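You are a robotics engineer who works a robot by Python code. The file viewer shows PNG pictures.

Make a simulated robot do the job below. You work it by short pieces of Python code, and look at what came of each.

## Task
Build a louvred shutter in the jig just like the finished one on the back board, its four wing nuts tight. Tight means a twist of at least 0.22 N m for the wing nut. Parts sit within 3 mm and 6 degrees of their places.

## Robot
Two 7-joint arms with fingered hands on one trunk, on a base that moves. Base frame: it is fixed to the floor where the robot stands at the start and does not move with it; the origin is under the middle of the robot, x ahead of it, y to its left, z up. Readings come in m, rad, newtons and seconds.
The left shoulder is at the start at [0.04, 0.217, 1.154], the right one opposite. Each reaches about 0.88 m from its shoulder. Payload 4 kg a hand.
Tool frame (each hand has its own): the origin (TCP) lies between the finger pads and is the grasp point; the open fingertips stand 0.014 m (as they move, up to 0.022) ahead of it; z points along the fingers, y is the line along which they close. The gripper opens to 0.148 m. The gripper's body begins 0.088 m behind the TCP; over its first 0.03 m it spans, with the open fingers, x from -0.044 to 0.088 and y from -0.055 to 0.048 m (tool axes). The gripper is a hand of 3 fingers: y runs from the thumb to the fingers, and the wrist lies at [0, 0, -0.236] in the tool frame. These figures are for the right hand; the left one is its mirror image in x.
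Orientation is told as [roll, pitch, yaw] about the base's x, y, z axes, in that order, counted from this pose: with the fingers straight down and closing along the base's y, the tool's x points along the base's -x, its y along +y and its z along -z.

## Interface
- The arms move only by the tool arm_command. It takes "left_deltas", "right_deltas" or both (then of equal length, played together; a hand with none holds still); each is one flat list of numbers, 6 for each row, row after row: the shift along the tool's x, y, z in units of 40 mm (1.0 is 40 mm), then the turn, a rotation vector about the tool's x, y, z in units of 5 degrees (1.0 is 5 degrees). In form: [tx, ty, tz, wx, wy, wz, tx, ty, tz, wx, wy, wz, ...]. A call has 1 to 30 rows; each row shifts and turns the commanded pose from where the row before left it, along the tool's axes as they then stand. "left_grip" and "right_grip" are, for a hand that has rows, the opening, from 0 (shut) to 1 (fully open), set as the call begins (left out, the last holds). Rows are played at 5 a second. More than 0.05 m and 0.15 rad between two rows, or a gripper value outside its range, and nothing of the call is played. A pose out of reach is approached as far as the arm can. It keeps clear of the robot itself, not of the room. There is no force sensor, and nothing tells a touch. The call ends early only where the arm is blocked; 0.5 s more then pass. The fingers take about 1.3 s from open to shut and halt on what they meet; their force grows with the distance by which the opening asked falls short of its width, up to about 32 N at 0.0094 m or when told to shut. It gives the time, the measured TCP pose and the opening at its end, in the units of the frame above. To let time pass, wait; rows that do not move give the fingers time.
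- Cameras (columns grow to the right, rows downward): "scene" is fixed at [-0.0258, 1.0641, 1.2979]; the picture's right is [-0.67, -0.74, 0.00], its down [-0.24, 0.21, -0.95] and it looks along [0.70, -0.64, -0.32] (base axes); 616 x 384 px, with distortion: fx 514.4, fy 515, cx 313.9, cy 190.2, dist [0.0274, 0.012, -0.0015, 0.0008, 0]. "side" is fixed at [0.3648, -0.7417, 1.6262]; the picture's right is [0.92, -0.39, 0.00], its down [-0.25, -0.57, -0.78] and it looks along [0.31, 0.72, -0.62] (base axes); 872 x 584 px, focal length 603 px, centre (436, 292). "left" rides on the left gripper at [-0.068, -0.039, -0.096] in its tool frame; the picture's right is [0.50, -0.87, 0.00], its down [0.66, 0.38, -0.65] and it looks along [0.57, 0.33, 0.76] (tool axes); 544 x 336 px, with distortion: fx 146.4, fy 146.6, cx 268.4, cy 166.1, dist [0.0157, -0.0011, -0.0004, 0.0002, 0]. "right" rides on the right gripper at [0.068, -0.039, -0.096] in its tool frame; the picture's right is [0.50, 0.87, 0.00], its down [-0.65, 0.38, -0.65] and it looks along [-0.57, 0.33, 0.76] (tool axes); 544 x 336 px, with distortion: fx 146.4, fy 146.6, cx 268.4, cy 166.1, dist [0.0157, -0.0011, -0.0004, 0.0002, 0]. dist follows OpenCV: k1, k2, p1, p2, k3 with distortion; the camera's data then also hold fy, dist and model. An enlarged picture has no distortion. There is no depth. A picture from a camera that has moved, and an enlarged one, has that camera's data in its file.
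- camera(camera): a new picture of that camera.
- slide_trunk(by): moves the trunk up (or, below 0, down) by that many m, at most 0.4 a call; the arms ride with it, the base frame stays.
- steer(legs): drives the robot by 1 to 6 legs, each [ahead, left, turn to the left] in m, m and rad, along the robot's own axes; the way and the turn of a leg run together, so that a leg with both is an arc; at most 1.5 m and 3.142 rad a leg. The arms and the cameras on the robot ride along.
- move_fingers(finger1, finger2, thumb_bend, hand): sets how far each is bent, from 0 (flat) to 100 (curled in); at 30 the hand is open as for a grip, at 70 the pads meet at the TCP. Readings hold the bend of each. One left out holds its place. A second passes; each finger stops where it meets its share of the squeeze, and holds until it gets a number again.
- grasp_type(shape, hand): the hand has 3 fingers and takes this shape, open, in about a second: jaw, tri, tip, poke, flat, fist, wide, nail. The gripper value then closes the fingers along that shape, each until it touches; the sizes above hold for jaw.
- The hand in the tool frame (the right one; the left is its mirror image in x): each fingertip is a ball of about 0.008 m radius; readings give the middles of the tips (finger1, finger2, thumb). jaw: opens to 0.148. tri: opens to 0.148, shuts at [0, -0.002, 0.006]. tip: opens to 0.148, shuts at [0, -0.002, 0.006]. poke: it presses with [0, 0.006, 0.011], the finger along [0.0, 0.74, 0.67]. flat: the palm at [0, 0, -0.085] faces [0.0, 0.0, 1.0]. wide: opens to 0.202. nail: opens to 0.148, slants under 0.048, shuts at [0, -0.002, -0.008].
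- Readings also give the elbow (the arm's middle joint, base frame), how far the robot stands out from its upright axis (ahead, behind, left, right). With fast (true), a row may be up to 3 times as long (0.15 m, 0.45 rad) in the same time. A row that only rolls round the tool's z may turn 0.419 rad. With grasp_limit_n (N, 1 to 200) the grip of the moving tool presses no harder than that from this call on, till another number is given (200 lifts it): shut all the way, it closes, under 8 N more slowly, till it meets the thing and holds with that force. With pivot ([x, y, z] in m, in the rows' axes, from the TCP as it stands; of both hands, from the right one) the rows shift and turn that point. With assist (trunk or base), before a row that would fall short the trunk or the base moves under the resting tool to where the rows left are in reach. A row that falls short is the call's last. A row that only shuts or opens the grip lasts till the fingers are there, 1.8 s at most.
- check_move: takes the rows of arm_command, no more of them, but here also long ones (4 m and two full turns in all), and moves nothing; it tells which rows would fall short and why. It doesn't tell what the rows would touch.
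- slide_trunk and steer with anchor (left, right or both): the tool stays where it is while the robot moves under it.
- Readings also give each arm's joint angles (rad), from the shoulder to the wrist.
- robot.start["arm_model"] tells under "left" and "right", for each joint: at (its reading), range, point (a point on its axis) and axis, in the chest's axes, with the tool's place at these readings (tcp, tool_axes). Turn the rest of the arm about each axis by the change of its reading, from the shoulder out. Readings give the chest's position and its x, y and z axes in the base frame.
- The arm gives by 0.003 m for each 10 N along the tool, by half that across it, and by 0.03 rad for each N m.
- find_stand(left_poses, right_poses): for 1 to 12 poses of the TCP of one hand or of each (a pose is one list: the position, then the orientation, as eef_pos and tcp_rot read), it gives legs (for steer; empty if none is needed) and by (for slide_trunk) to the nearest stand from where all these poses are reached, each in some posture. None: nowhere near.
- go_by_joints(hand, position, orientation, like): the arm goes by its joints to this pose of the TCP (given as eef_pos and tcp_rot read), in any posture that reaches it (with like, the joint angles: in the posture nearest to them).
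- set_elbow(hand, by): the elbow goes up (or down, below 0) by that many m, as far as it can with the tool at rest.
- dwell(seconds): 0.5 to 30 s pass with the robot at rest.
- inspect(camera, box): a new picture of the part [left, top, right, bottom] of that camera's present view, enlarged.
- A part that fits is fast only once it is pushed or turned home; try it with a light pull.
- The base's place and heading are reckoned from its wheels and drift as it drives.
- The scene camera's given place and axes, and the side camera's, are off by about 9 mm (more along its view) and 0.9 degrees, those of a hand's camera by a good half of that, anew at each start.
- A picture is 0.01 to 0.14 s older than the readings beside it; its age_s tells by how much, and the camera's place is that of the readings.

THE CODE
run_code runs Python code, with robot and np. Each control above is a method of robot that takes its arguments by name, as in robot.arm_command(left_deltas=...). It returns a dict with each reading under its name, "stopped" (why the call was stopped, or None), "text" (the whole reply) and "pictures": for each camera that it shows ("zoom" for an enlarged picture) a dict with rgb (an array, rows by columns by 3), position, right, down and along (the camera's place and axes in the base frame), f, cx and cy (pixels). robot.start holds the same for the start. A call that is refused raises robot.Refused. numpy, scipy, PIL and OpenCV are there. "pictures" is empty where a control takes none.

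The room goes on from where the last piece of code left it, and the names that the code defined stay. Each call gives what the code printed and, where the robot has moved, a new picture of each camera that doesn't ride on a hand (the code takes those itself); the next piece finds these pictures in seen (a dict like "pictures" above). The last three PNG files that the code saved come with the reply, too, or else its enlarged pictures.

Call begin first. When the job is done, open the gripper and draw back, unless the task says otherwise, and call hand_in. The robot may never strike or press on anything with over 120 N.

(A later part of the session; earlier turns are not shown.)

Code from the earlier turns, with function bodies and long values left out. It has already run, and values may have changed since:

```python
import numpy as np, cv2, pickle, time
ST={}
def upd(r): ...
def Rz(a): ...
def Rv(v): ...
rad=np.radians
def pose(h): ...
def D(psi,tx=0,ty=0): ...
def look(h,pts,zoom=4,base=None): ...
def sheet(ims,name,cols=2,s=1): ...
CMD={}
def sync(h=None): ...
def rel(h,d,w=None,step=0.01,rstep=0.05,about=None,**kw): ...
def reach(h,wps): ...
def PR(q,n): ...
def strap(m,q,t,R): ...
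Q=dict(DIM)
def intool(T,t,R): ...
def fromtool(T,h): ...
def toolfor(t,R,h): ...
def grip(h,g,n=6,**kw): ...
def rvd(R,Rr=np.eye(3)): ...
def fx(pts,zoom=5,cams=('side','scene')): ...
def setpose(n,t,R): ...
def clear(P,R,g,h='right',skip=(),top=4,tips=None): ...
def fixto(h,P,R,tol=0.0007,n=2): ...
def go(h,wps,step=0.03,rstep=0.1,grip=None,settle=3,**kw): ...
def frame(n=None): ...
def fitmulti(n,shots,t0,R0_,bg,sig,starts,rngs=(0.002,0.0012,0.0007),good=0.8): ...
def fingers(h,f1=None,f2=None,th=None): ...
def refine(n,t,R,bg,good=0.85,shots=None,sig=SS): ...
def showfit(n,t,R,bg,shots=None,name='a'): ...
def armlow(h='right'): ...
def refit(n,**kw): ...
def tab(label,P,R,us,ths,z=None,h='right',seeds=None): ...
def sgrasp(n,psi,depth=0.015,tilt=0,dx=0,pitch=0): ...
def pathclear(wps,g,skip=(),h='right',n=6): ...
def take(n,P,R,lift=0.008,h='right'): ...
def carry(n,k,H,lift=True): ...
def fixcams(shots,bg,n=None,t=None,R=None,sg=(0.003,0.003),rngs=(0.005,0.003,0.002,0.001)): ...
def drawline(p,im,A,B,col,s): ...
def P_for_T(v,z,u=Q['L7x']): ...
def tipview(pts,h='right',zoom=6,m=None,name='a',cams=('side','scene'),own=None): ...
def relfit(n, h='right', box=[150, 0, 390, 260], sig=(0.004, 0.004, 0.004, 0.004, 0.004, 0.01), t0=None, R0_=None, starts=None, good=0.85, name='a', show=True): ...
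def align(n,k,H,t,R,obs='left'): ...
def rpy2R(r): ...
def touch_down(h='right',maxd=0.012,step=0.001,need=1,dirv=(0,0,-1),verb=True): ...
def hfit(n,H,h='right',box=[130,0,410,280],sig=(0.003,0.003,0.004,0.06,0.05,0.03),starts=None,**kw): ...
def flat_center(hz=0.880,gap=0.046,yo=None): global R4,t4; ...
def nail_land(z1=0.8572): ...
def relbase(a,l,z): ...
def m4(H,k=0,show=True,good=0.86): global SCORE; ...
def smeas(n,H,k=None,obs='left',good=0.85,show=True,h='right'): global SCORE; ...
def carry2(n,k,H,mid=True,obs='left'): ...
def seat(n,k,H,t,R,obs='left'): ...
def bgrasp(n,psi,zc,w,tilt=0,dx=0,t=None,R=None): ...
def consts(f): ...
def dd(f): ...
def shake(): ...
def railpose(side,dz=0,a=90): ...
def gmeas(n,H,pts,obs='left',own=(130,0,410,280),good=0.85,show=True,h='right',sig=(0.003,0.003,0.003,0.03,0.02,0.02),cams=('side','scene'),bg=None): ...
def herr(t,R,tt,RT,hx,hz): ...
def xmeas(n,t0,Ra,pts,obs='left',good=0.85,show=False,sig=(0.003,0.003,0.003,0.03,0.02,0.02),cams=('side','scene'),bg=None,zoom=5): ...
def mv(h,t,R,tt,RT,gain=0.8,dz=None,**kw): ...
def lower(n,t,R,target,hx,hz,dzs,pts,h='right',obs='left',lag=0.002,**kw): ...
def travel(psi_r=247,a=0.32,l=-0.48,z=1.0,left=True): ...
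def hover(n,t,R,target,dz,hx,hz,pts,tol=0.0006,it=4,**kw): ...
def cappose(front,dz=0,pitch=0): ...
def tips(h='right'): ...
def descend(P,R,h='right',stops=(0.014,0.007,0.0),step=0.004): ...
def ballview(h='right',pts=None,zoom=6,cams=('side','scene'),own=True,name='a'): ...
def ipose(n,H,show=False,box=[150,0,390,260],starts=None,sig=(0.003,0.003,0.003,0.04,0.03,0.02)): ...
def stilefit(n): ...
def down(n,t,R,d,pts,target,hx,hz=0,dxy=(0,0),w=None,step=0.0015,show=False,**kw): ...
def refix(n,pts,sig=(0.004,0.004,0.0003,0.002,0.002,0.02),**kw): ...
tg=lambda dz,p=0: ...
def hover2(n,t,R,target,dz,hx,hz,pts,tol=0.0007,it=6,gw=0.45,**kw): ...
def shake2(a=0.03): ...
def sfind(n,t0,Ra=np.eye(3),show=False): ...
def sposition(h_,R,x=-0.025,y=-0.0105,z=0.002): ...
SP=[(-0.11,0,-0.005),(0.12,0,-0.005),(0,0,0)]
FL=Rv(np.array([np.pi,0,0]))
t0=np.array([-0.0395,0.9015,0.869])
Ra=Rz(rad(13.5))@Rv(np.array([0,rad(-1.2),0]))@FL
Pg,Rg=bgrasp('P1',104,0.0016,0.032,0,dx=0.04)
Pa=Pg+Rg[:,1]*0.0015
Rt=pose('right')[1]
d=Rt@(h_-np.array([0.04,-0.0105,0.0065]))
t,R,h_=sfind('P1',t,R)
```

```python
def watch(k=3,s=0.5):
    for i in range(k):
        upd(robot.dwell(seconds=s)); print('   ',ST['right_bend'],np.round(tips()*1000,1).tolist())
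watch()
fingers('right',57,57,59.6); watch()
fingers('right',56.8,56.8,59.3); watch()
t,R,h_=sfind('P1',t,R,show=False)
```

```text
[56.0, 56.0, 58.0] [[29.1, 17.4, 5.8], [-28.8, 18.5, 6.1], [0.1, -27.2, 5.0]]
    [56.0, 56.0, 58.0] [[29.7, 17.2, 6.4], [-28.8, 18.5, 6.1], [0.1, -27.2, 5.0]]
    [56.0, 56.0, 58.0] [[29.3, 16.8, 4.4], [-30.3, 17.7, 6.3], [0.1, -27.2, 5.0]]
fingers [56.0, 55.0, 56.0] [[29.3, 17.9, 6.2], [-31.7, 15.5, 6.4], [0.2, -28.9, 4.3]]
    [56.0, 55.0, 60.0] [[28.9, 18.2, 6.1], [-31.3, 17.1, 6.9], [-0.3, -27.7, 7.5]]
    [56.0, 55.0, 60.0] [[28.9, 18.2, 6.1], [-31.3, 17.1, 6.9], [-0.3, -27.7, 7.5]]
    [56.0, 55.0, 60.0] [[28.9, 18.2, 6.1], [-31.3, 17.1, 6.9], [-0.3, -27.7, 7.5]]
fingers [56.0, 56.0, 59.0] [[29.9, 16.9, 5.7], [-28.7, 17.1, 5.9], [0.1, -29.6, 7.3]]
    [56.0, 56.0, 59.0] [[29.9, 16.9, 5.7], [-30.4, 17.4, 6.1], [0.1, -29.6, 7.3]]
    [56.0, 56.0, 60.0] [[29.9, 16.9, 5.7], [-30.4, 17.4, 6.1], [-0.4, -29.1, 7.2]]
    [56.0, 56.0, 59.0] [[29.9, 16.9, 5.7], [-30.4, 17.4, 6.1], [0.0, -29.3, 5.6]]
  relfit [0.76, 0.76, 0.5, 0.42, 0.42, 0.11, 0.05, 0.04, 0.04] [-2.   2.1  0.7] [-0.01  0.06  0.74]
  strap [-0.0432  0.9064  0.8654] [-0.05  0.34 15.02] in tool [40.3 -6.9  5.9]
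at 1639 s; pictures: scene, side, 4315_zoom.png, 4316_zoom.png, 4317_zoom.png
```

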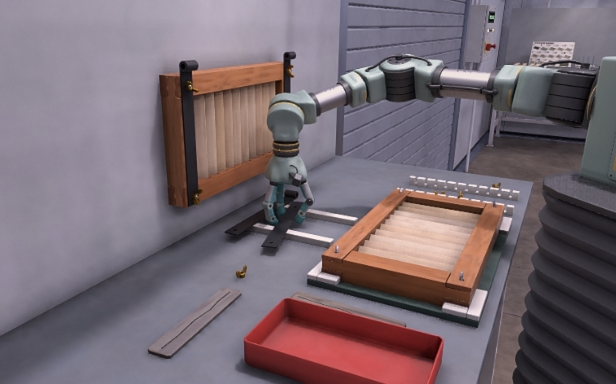

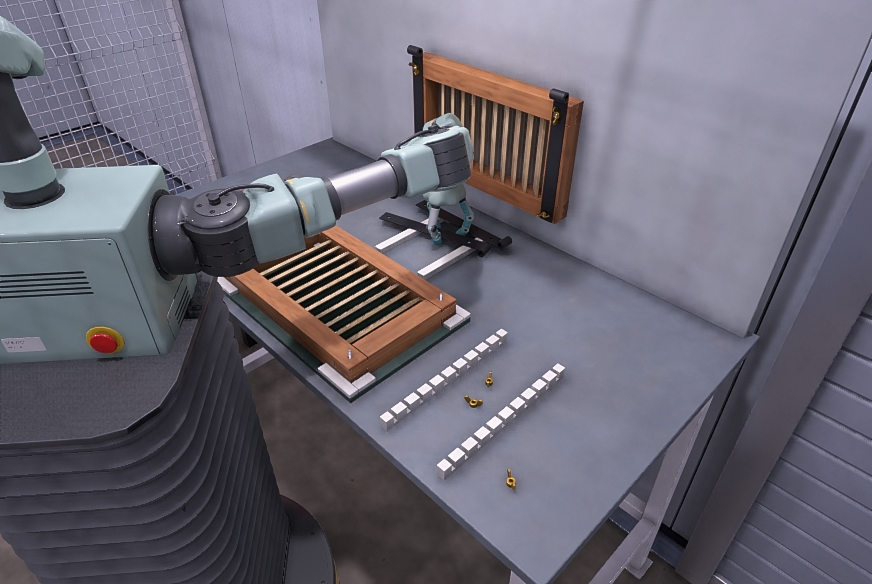

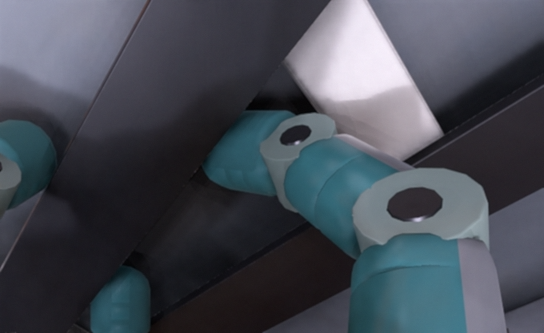

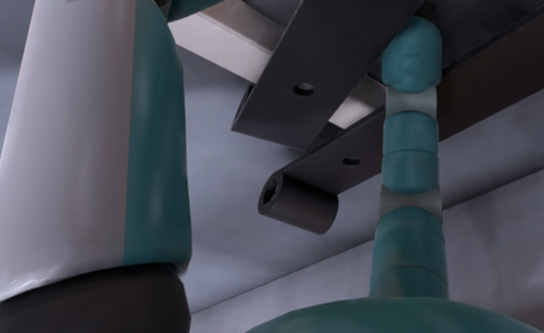

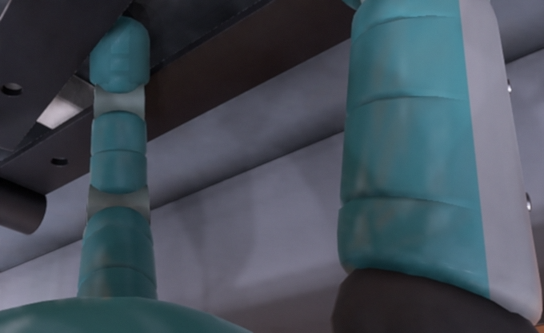

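```python
rel('right',(0,0,0.001))
fingers('right',57,57,61.5)
fingers('right',57,57,61.0); watch(3)
H=(np.array([0.040,-0.005,0.007]),np.diag([-1,1,-1.]))
H=ipose('P1',H,box=[130,0,410,280])
rel('right',(0,0,0.006),step=0.0015)
H=ipose('P1',H,box=[130,0,410,280],show=True)
watch(2,1.0)
```

```text
fingers [57.0, 57.0, 63.0] [[29.1, 15.2, 4.4], [-28.9, 12.9, 4.5], [-0.1, -17.7, 4.0]]
fingers [56.0, 56.0, 60.0] [[30.2, 17.0, 4.8], [-29.1, 17.2, 5.6], [-0.2, -25.1, 6.2]]
    [56.0, 56.0, 60.0] [[30.2, 17.0, 4.8], [-29.1, 17.2, 5.6], [-0.2, -25.1, 6.2]]
    [56.0, 56.0, 60.0] [[30.2, 17.0, 4.8], [-29.1, 17.2, 5.6], [-0.2, -25.1, 6.2]]
    [56.0, 56.0, 60.0] [[30.2, 17.0, 4.8], [-29.1, 17.2, 5.6], [-0.2, -25.1, 6.2]]
  relfit [0.79, 0.77, 0.76, 0.67, 0.66, 0.66, 0.62, 0.6, 0.17] [ 1.5  1.7 -0.5] [-0.25  1.16  0.67]
   H [36.7 -4.3  7.6] [-0.07  1.19 -0.53] [[0.0302, 0.017, 0.0048], [-0.0291, 0.0172, 0.0056], [-0.0002, -0.0251, 0.0062]]
  relfit [0.79, 0.79, 0.79, 0.78, 0.72, 0.7, 0.61, 0.44, 0.38] [ 0.2  0.1 -0.1] [-1.27 -0.25  0.02]
   H [37.1 -4.5  8.1] [ 1.12  1.31 -0.44] [[0.0303, 0.0167, 0.006], [-0.0302, 0.0169, 0.0064], [-0.0002, -0.0251, 0.0062]]
    [56.0, 56.0, 60.0] [[30.3, 16.7, 6.0], [-30.2, 16.9, 6.4], [-0.2, -25.1, 6.2]]
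    [56.0, 56.0, 60.0] [[30.3, 16.7, 6.0], [-30.2, 16.9, 6.4], [-0.2, -25.1, 6.2]]
at 1649 s; pictures: scene, side, a.png
```

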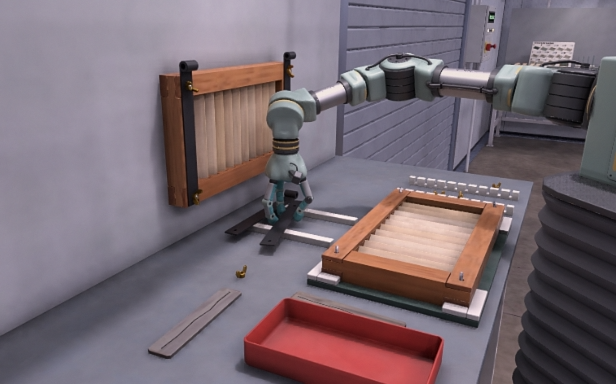

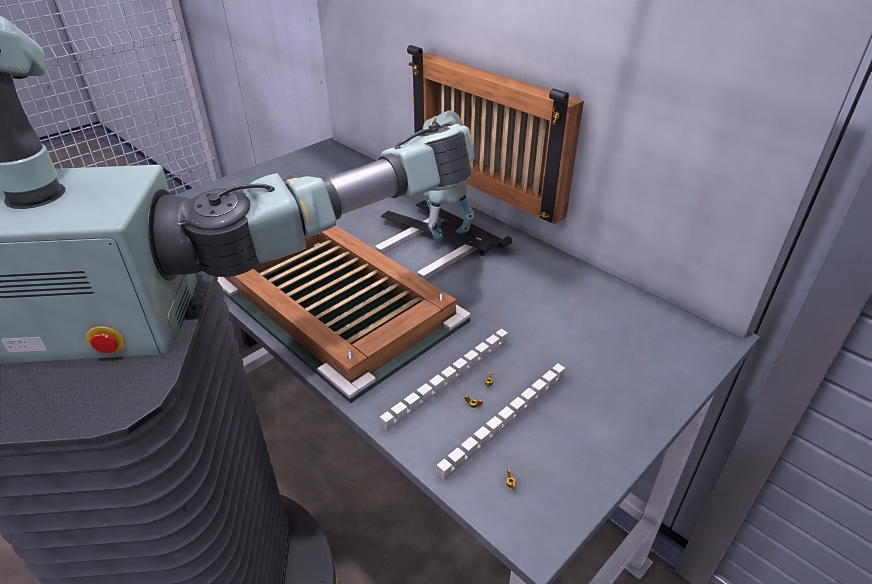

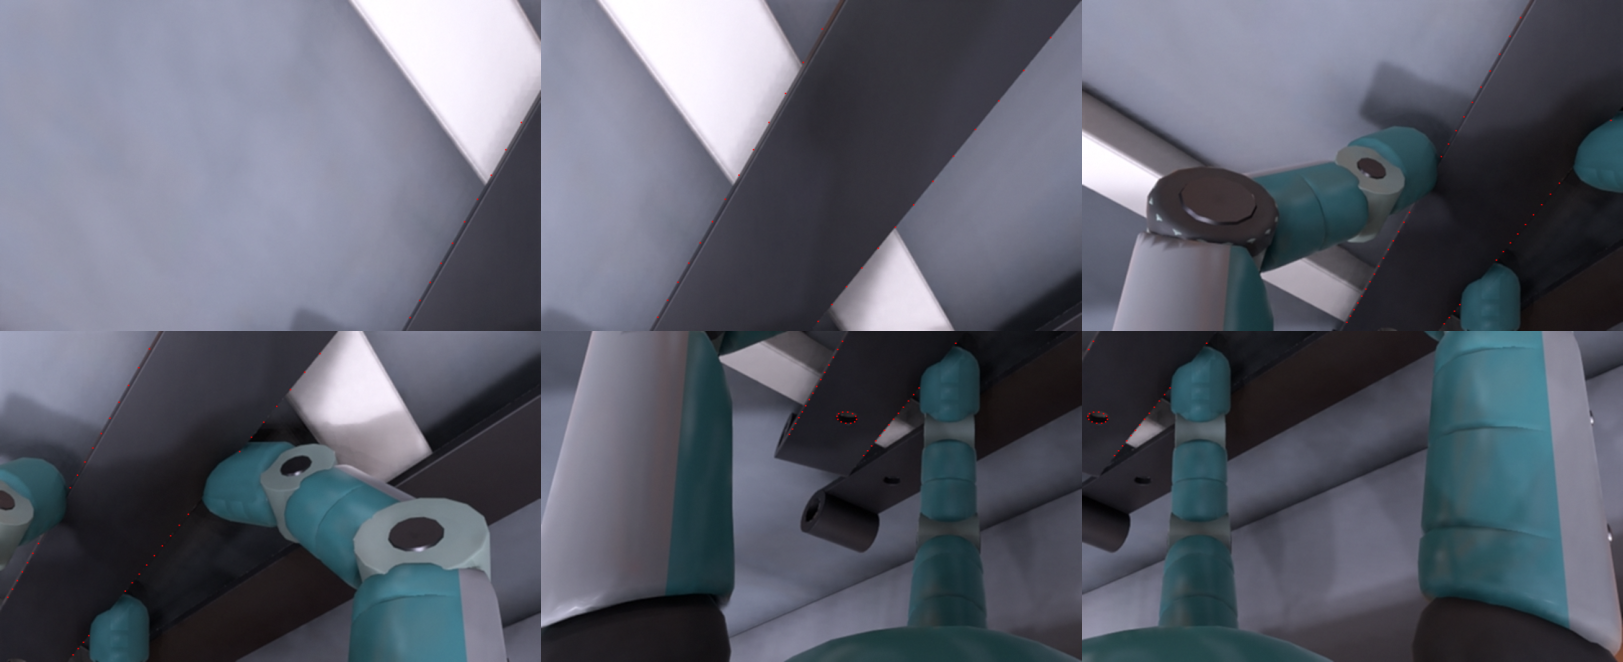

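```python
rel('right',(0,0,0.003))
t,R=fromtool(pose('right'),H)
Hc=intool(CMD['right'],t,R)
w1=toolfor(np.array([-0.03,0.87,0.873]),Rz(rad(8))@Rv(np.array([0,0,0.])),(Hc[0],np.diag([-1,1,-1.])))
w2=toolfor(np.array([-0.02,0.845,0.873]),np.eye(3),(Hc[0],np.diag([-1,1,-1.])))
go('right',[w1,w2],step=0.008,rstep=0.04)
H=ipose('P1',H,box=[130,0,410,280])
for i in range(2):
    P,R_=CMD['right']
    go('right',[(P+np.array([0.0,0.03,0.004]),Rz(rad(5))@R_),(P+np.array([0.005,-0.015,0.0]),Rz(rad(-5))@R_),(P,R_)],step=0.012,rstep=0.05)
    upd(robot.dwell(seconds=3))
    H=ipose('P1',H,box=[130,0,410,280],show=(i==1))
```

```text
relfit [0.5, 0.29, 0.28, 0.27, 0.2, 0.18, 0.15, 0.14, 0.14] [ 0.3 -1.4 -8.2] [-2.9  -0.87 -2.88]
   H [ 35.9 -10.2  17.9] [3.92 0.3  2.58] [[0.0292, 0.0173, 0.0061], [-0.0301, 0.0181, 0.0063], [0.0007, -0.0232, 0.0065]]
  relfit [0.59, 0.56, 0.2, 0.07, 0.07, 0.07, 0.06, 0.06, 0.01] [-3.4  4.5  0.5] [ 1.79 -1.67  0.08]
   H [41.1 -5.3 17. ] [ 2.   -1.46  2.6 ] [[0.0298, 0.0175, 0.0038], [-0.0289, 0.0161, 0.006], [0.0012, -0.0251, 0.0055]]
  relfit [0.19, 0.18, 0.18, 0.17, 0.17, 0.12, 0.09, 0.06, 0.03] [ 1.4  4.6 -3.2] [-1.97 -0.95 -0.93]
   H [38.9 -2.  21.1] [ 3.85 -2.56  3.42] [[0.0292, 0.016, 0.0067], [-0.0347, 0.0154, 0.007], [0.0012, -0.0251, 0.0055]]
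at 1665 s; pictures: scene, side, a.png
```

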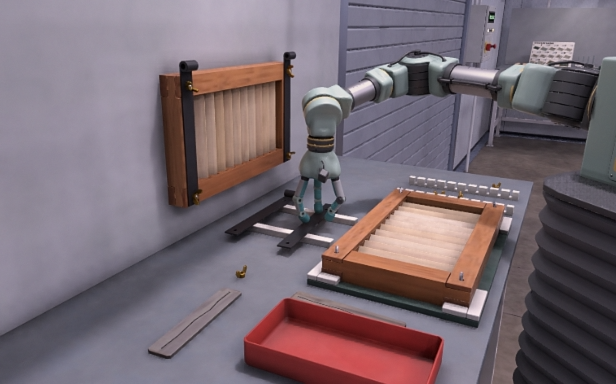

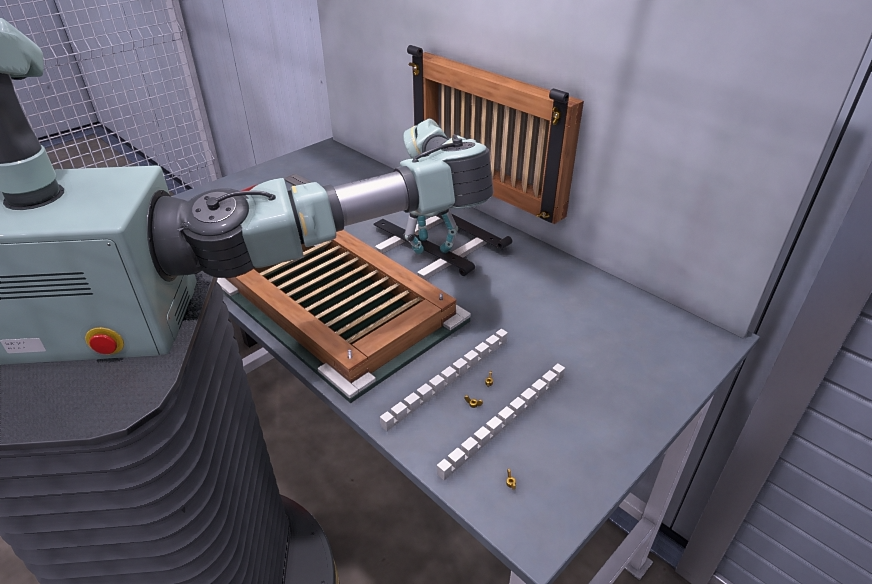

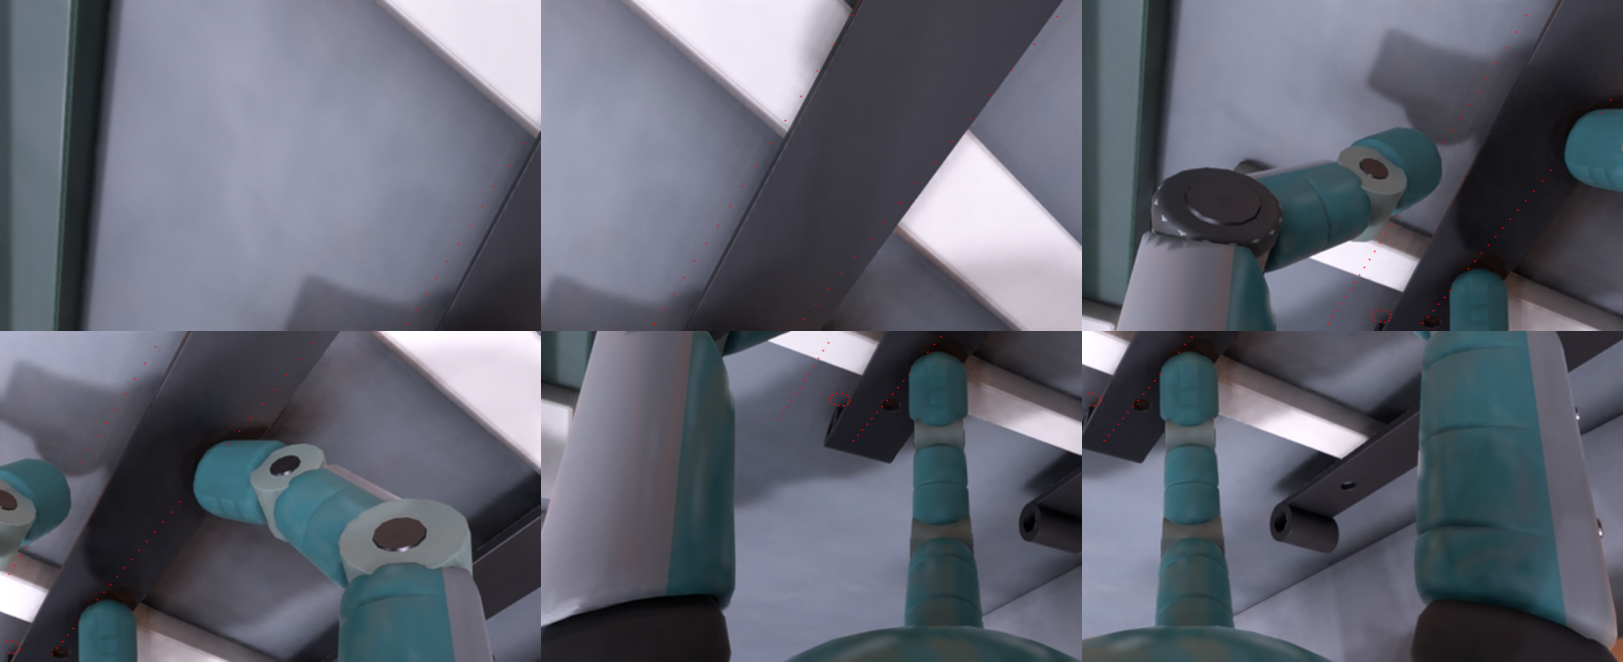

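```python
rel('right',(0,0,0.05),step=0.008)
upd(robot.grasp_type(shape='nail',hand='right'))
ims=[]
for o in (0.066,0.058,0.052,0.048,0.040):
    grip('right',o/0.148,n=5)
    P,R_=pose('right')
    if o in (0.066,0.048,0.040):
        p=fx([P+R_@np.array([0,0,-0.01])],zoom=6,cams=('scene',))[0][0]; ims.append(cv2.resize(p['rgb'],None,fx=1.3,fy=1.3,interpolation=cv2.INTER_CUBIC))
        p=look('right',[P+R_@np.array([0,-0.008,-0.005])],zoom=3)[0]; ims.append(cv2.resize(p['rgb'],(800,500)))
sheet(ims,'a',cols=2)
dd(nail_land)
```

```text
grip 0.0658 [[0.0354, 0.0208, 0.0018], [-0.0356, 0.0205, 0.0018], [0.0003, -0.0412, 0.0037]] [-0.6  0.9 -2.5] [ 1.   6.  -0.7]
grip 0.0576 [[0.0324, 0.0192, -0.0009], [-0.0328, 0.0191, -0.002], [-0.0001, -0.0359, -0.0027]] [-0.6  0.9 -2.5] [ 1.   6.  -0.7]
grip 0.0517 [[0.0284, 0.0173, -0.006], [-0.029, 0.0166, -0.0064], [0.0003, -0.0337, -0.0061]] [-0.6  0.9 -2.5] [ 1.   6.  -0.7]
grip 0.0485 [[0.0273, 0.0154, -0.008], [-0.0263, 0.0162, -0.0095], [-0.0003, -0.0317, -0.0086]] [-0.6  0.9 -2.4] [ 1.   6.  -0.7]
grip 0.0406 [[0.0242, 0.0139, -0.008], [-0.0242, 0.0143, -0.0088], [0.0001, -0.028, -0.0076]] [-0.6  0.9 -2.4] [ 1.   6.  -0.7]
nail_land rel 'right' np array|self 0 0 z1 0.004 + pose 'right' () 0 2 - () 0.005 3 ('step', 'settle') () np mean|self pose 'right' () 0 2 () CMD 'right' 0 2 - =>dz; rel 'right' np array|self 0 0 z1 0.001 - dz - CMD 'right' 0 2 - () 0.002 2 ('step', 'settle') () print ST 'right_fingertips' dev 'right' () 0 pose 'right' () 0 () rel 'right' np array|self (0, 0, -0.003) () 0.0015 3 0.3547297297297297 ('step', 'settle', 'grip') () print ST 'right_fingertips' dev 'right' () 0 pose 'right' () 0 () rel 'right' np array|self (0, 0, -0.002) () 0.0015 1 ('step', 'settle') ()
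at 1677 s; pictures: scene, side, a.png
```

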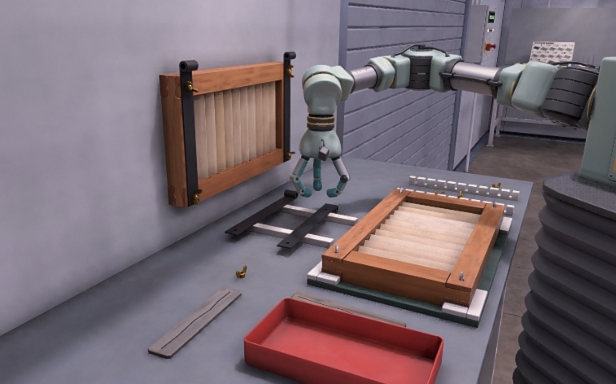

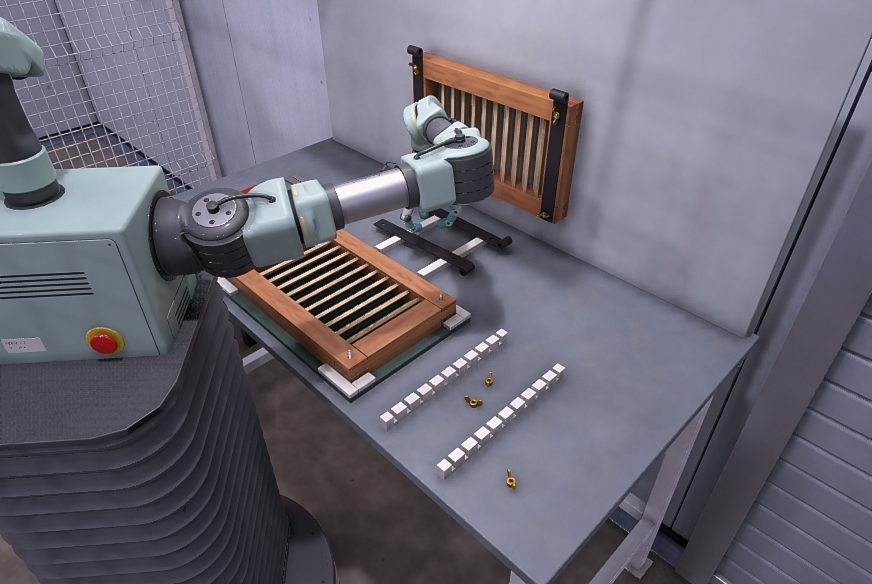

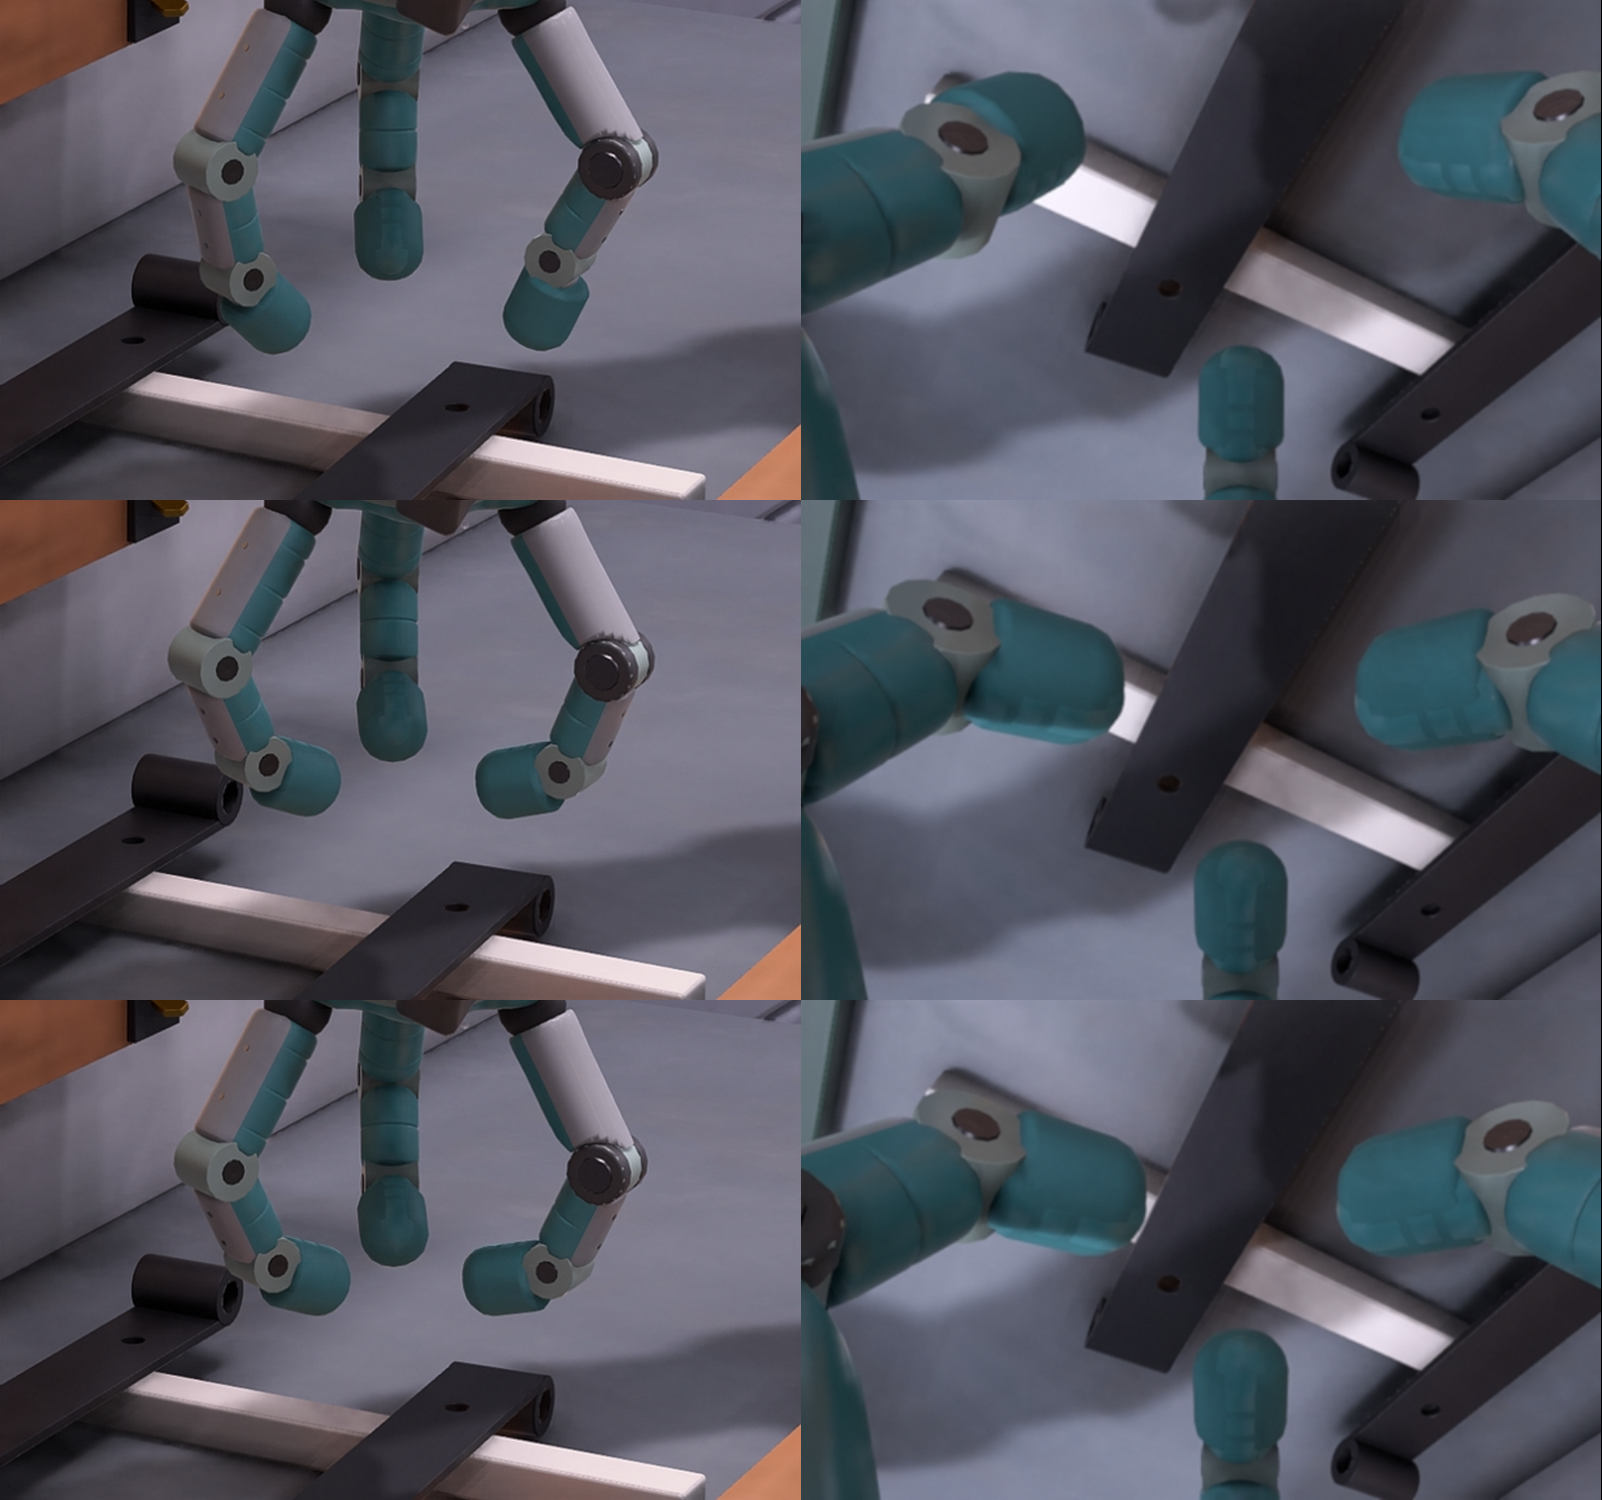

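```python
upd(robot.grasp_type(shape='jaw',hand='right'))
fingers('right',12,12,64); fingers('right',12,12,64)
def sfix(n,t0,Ra,show=False,starts=((0,0),(0.006,0),(-0.006,0),(0.012,0),(-0.012,0),(0,0.05),(0,-0.05),(0.006,0.05),(0.006,-0.05))):
    bg=frame(n); sh=fx([t0+Ra@np.array(p) for p in SP],zoom=5)
    st=[(0,a,0,0,0,b) for a,b in starts]+[(dx,0,0,0,0,0) for dx in (0.006,-0.006)]
    r=fitmulti(n,sh,t0,Ra,bg,(0.006,0.006,0.0005,0.003,0.003,0.05),st,(0.004,0.002,0.001,0.0007),0.85)
    a=refine(n,r[0][1],r[0][2],bg,0.8,shots=sh,sig=(0.004,0.004,0.0005,0.003,0.003,0.03))
    if show: showfit(n,a[1],a[2],bg,shots=sh)
    print(n,np.round(a[1],4),rvd(a[2]),round(a[0],2)); return a[1],a[2]
t,R=sfix('P1',np.array([-0.022,0.855,0.8653]),Rz(rad(3)),show=True)
```

```text
fingers [12.0, 12.0, 65.0] [[88.6, 51.6, -4.8], [-88.9, 51.9, -4.9], [0.1, -19.8, 7.0]]
fingers [12.0, 12.0, 65.0] [[88.6, 51.6, -4.8], [-88.9, 51.9, -4.9], [0.4, -15.7, 3.4]]
  refined 0.881
P1 [-0.0219  0.8558  0.8645] [-0.27 -0.11  3.63] 0.88
at 1680 s; pictures: scene, side, a.png
```

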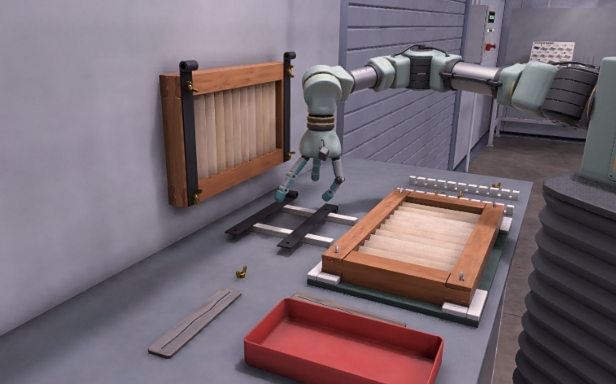

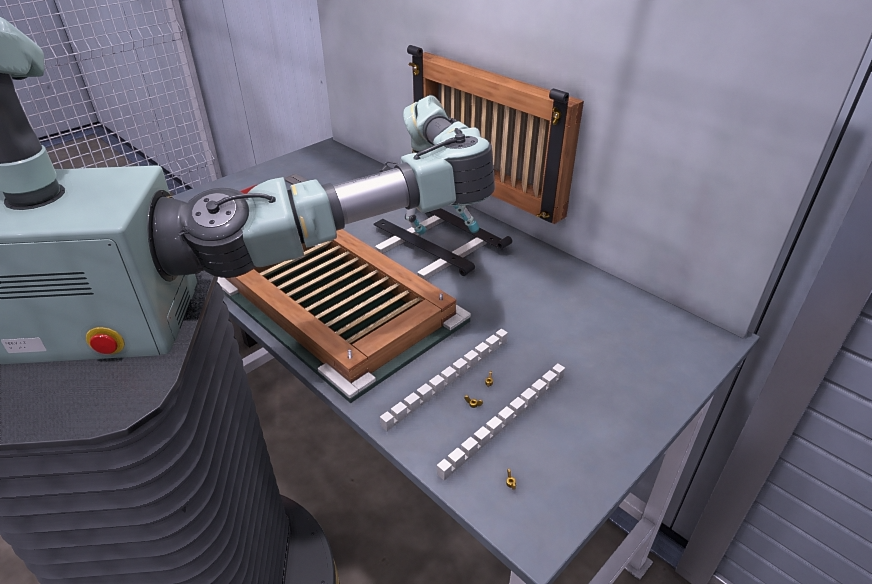

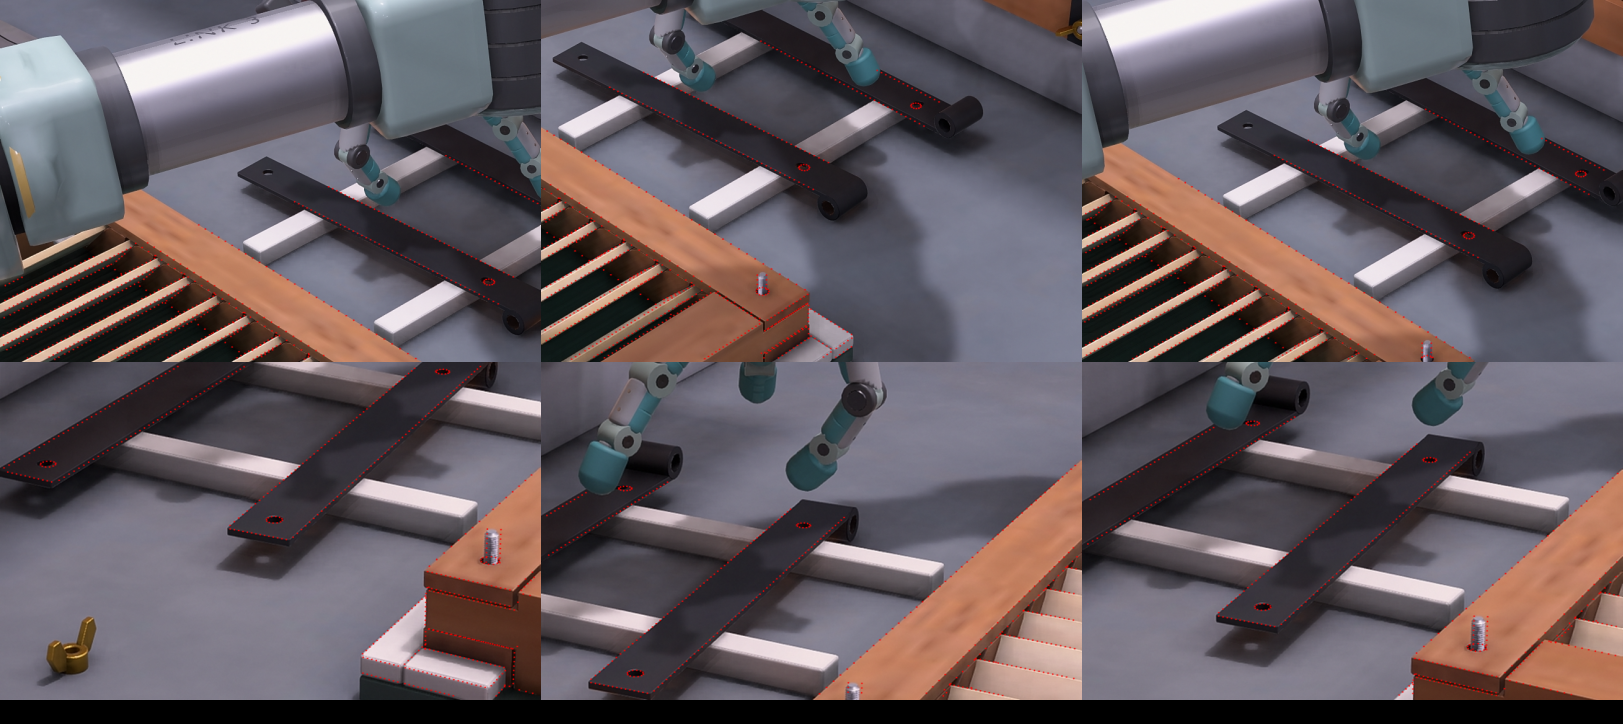

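```python
watch(4,0.5)
fingers('right',None,None,58); watch(1)
fingers('right',None,None,64); watch(3)
```

```text
[12.0, 12.0, 65.0] [[88.6, 51.6, -4.8], [-88.9, 51.9, -4.9], [0.4, -15.7, 3.4]]
    [12.0, 12.0, 65.0] [[88.6, 51.6, -4.8], [-88.9, 51.9, -4.9], [0.4, -15.7, 3.4]]
    [12.0, 12.0, 65.0] [[88.6, 51.6, -4.8], [-88.9, 51.9, -4.9], [0.4, -15.7, 3.4]]
    [12.0, 12.0, 65.0] [[88.6, 51.6, -4.8], [-88.9, 51.9, -4.9], [0.4, -15.7, 3.4]]
fingers [12.0, 12.0, 58.0] [[88.6, 51.6, -4.8], [-88.9, 51.9, -4.9], [0.8, -29.1, 3.9]]
    [12.0, 12.0, 58.0] [[88.6, 51.6, -4.8], [-88.9, 51.9, -4.9], [0.8, -29.1, 3.9]]
fingers [12.0, 12.0, 65.0] [[88.6, 51.6, -4.8], [-88.9, 51.9, -4.9], [0.2, -15.9, 3.9]]
    [12.0, 12.0, 65.0] [[88.6, 51.6, -4.8], [-88.9, 51.9, -4.9], [0.7, -16.2, 5.2]]
    [12.0, 12.0, 65.0] [[88.6, 51.6, -4.8], [-88.9, 51.9, -4.9], [0.7, -16.2, 5.2]]
    [12.0, 12.0, 65.0] [[88.6, 51.6, -4.8], [-88.9, 51.9, -4.9], [0.7, -16.2, 5.2]]
at 1686 s; pictures: scene, side
```

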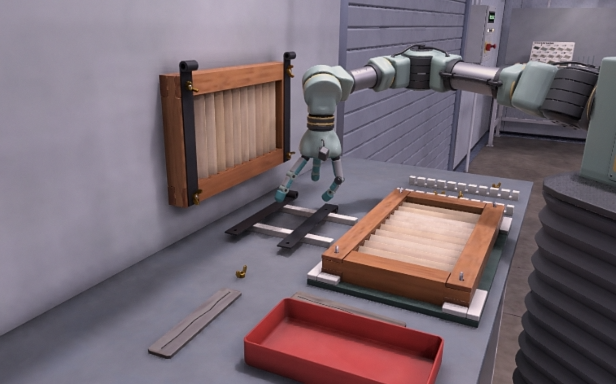

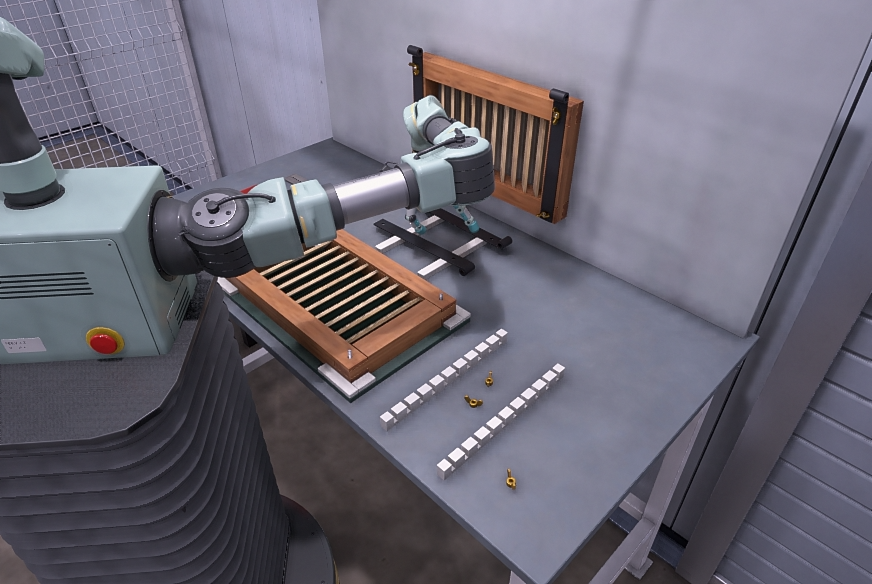

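```python
tS,RS=t.copy(),Rz(rad(3.63))
ey=RS[:,1]; Ac=tS+RS@np.array([0.025,0.0161,0]); Ac[2]=0.865
Rf=D(93.63)@Rv(np.array([rad(-25),0,0])); print(Rf[:,2])
tb=np.array([0.0005,-0.016,0.0045])
def ballP(s,z): return np.array([*(Ac+ey*s)[:2],z])-Rf@tb
def ballnow():
    P,R_=pose('right'); c=P+R_@tb; return np.round([((c-Ac)@ey)*1000,(c[2]-0.865)*1000,((c-Ac)@RS[:,0])*1000],1)
setpose('P1',np.array([tS[0],tS[1],0.8653]),RS)
wps=[(ballP(-0.05,0.90),Rf),(ballP(-0.05,0.866),Rf)]
print(reach('right',wps),clear(ballP(-0.05,0.859),Rf,0.1,tips=tips(),top=6),clear(ballP(-0.025,0.859),Rf,0.1,tips=tips(),skip=('P1',)))
sync()
go('right',wps,step=0.008,rstep=0.05)
fixto('right',*wps[-1],n=1)
print(ballnow(),ST['right_joint angles'])
touch_down('right',maxd=0.012,step=0.001)
print(ballnow(),tips())
```

```text
[-0.0268  0.4218 -0.9063]
(True, 'every row is in reach') [('bench', 0.5), ('P1', 11.2), ('C1', 23.8), ('mat', 26.0), ('SA', 31.6), ('L3', 50.7)] [('bench', 0.5), ('C1', 38.0), ('SA', 44.5), ('mat', 46.9)]
fixto [-1.4 -1.4 -0.2] [ 1.   5.1 -0.9]
[-48.7   1.2   1.5] [1.787, 1.403, -2.096, 2.039, -2.569, 1.489, -1.99]
  touch [False False  True] after 9.0 mm z 0.8687 [ 1.4 -0.5  0.7]
[-49.6  -7.1   2.1] [[ 0.0886  0.0516 -0.0048]
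 [-0.0889  0.0519 -0.0049]
 [ 0.     -0.0161  0.0034]]
at 1697 s; pictures: scene, side
```

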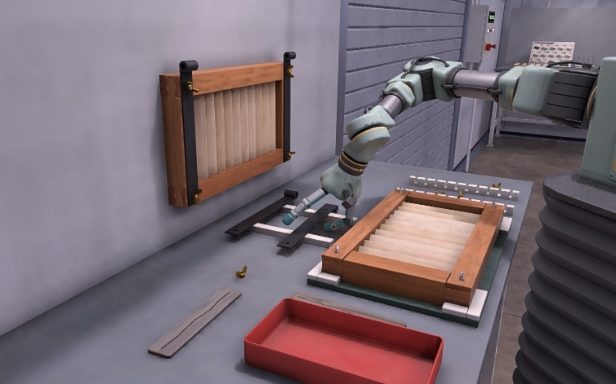

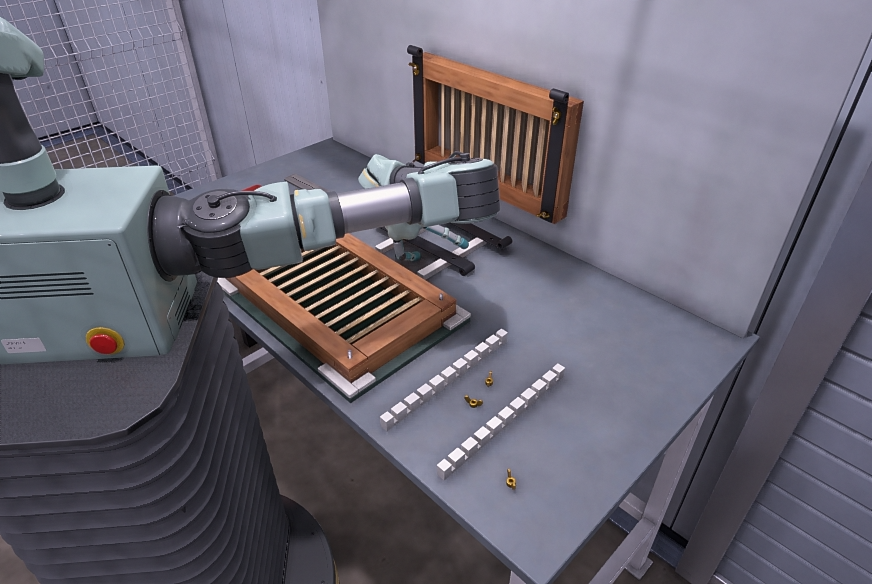

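```python
def flipview(name='a'):
    c=Ac+np.array([0,-0.01,0.01])
    ims=[]
    for cam_,q in (('scene',c+np.array([-0.04,0,0])),('side',c+np.array([0.05,0,0]))):
        p=fx([q],zoom=6 if cam_=='scene' else 5,cams=(cam_,))[0][0]; ims.append(cv2.resize(p['rgb'],(816,520),interpolation=cv2.INTER_CUBIC))
    p=look('right',[c],zoom=3)[0]; ims.append(cv2.resize(p['rgb'],(816,520)))
    sheet(ims,name,cols=2)
rel('right',(0,0,0.0005))
rel('right',ey*0.0215,step=0.002)
print(ballnow(),tips())
flipview()
```

```text
[-28.9  -5.3  -0.2] [[ 0.0886  0.0516 -0.0048]
 [-0.0889  0.0519 -0.0049]
 [ 0.0006 -0.0187  0.0062]]
at 1702 s; pictures: scene, side, a.png
```

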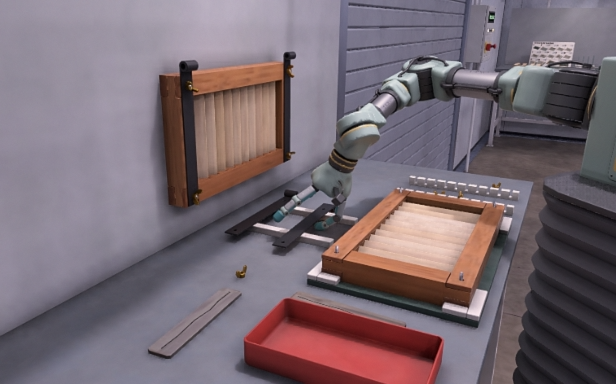

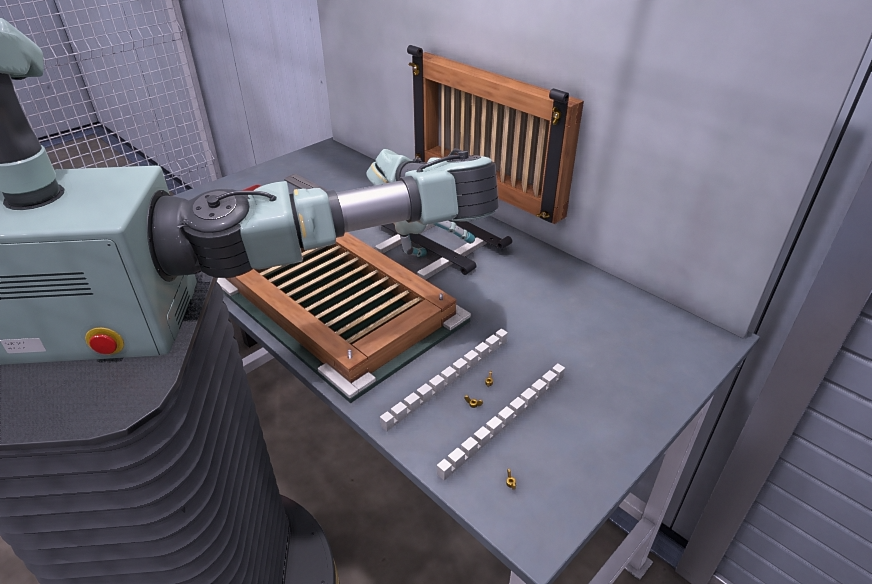

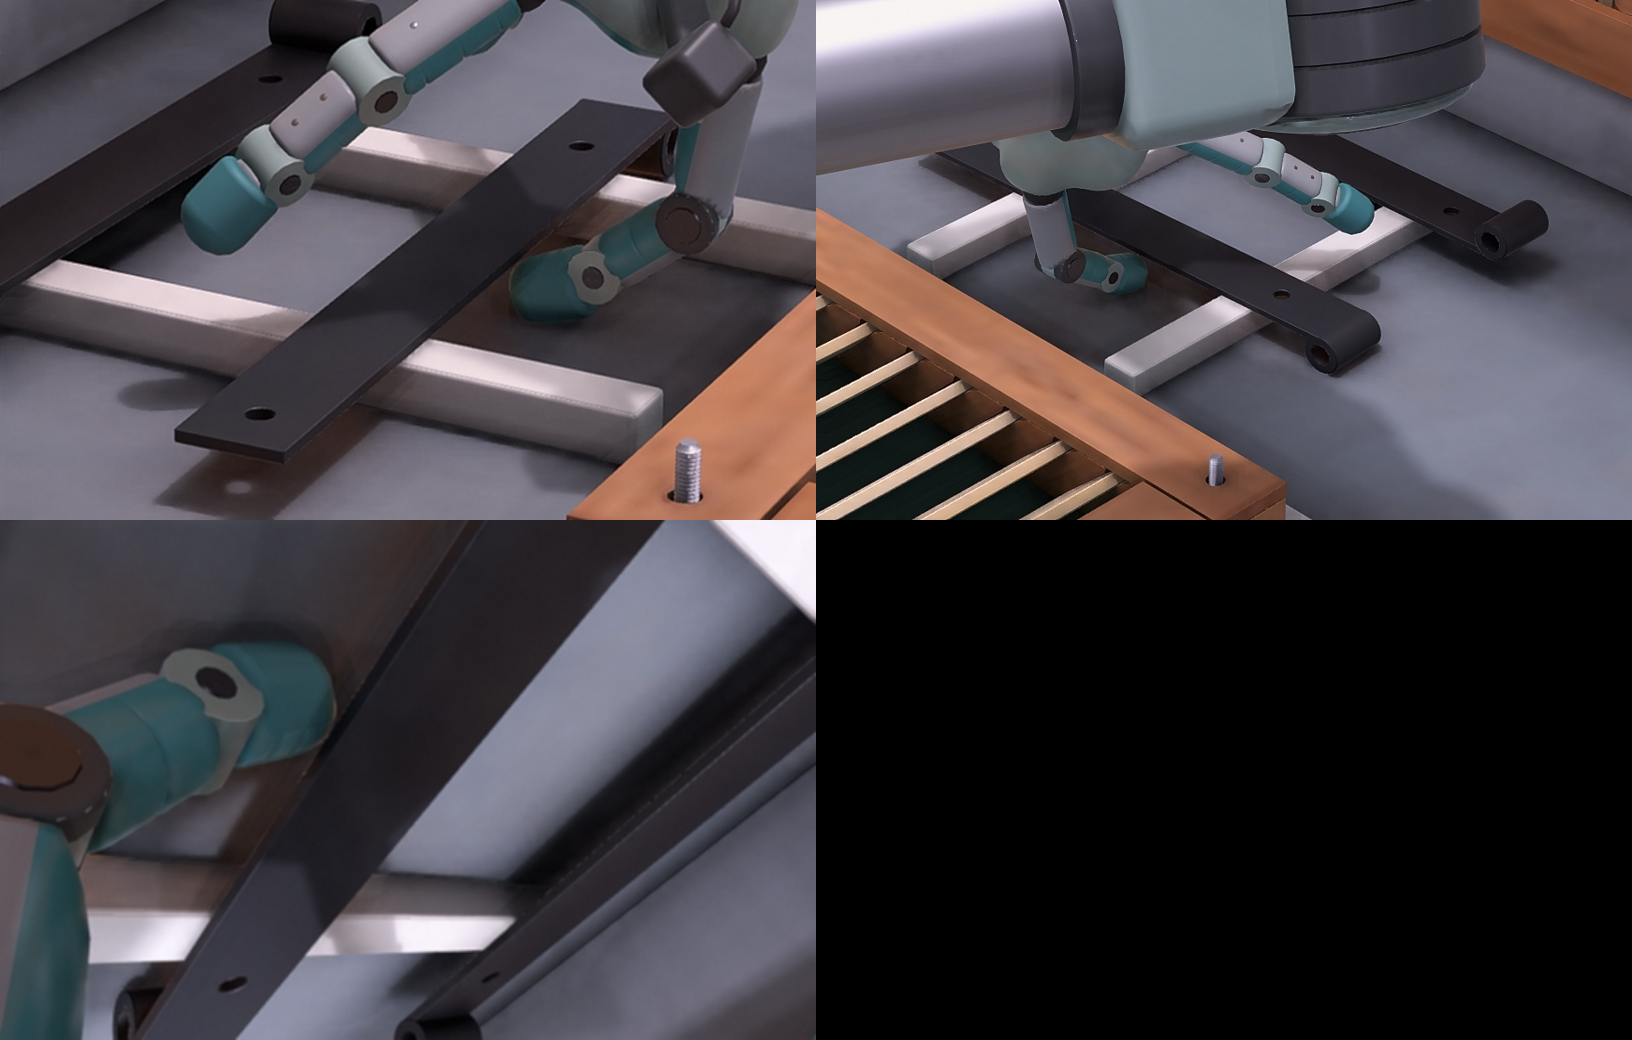

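```python
rel('right',(0,0,-0.0022))
rel('right',ey*0.002,step=0.001)
print(ballnow(),tips()[2])
for i in range(3):
    rel('right',ey*0.0012+np.array([0,0,0.004]),step=0.0015,settle=1)
print(ballnow(),tips()[2])
flipview()
```

```text
[-25.4  -8.1   1.3] [-0.0006 -0.0117  0.0014]
[-21.9   3.4  -0.6] [-0.0001 -0.0106 -0.003 ]
at 1708 s; pictures: scene, side, a.png
```

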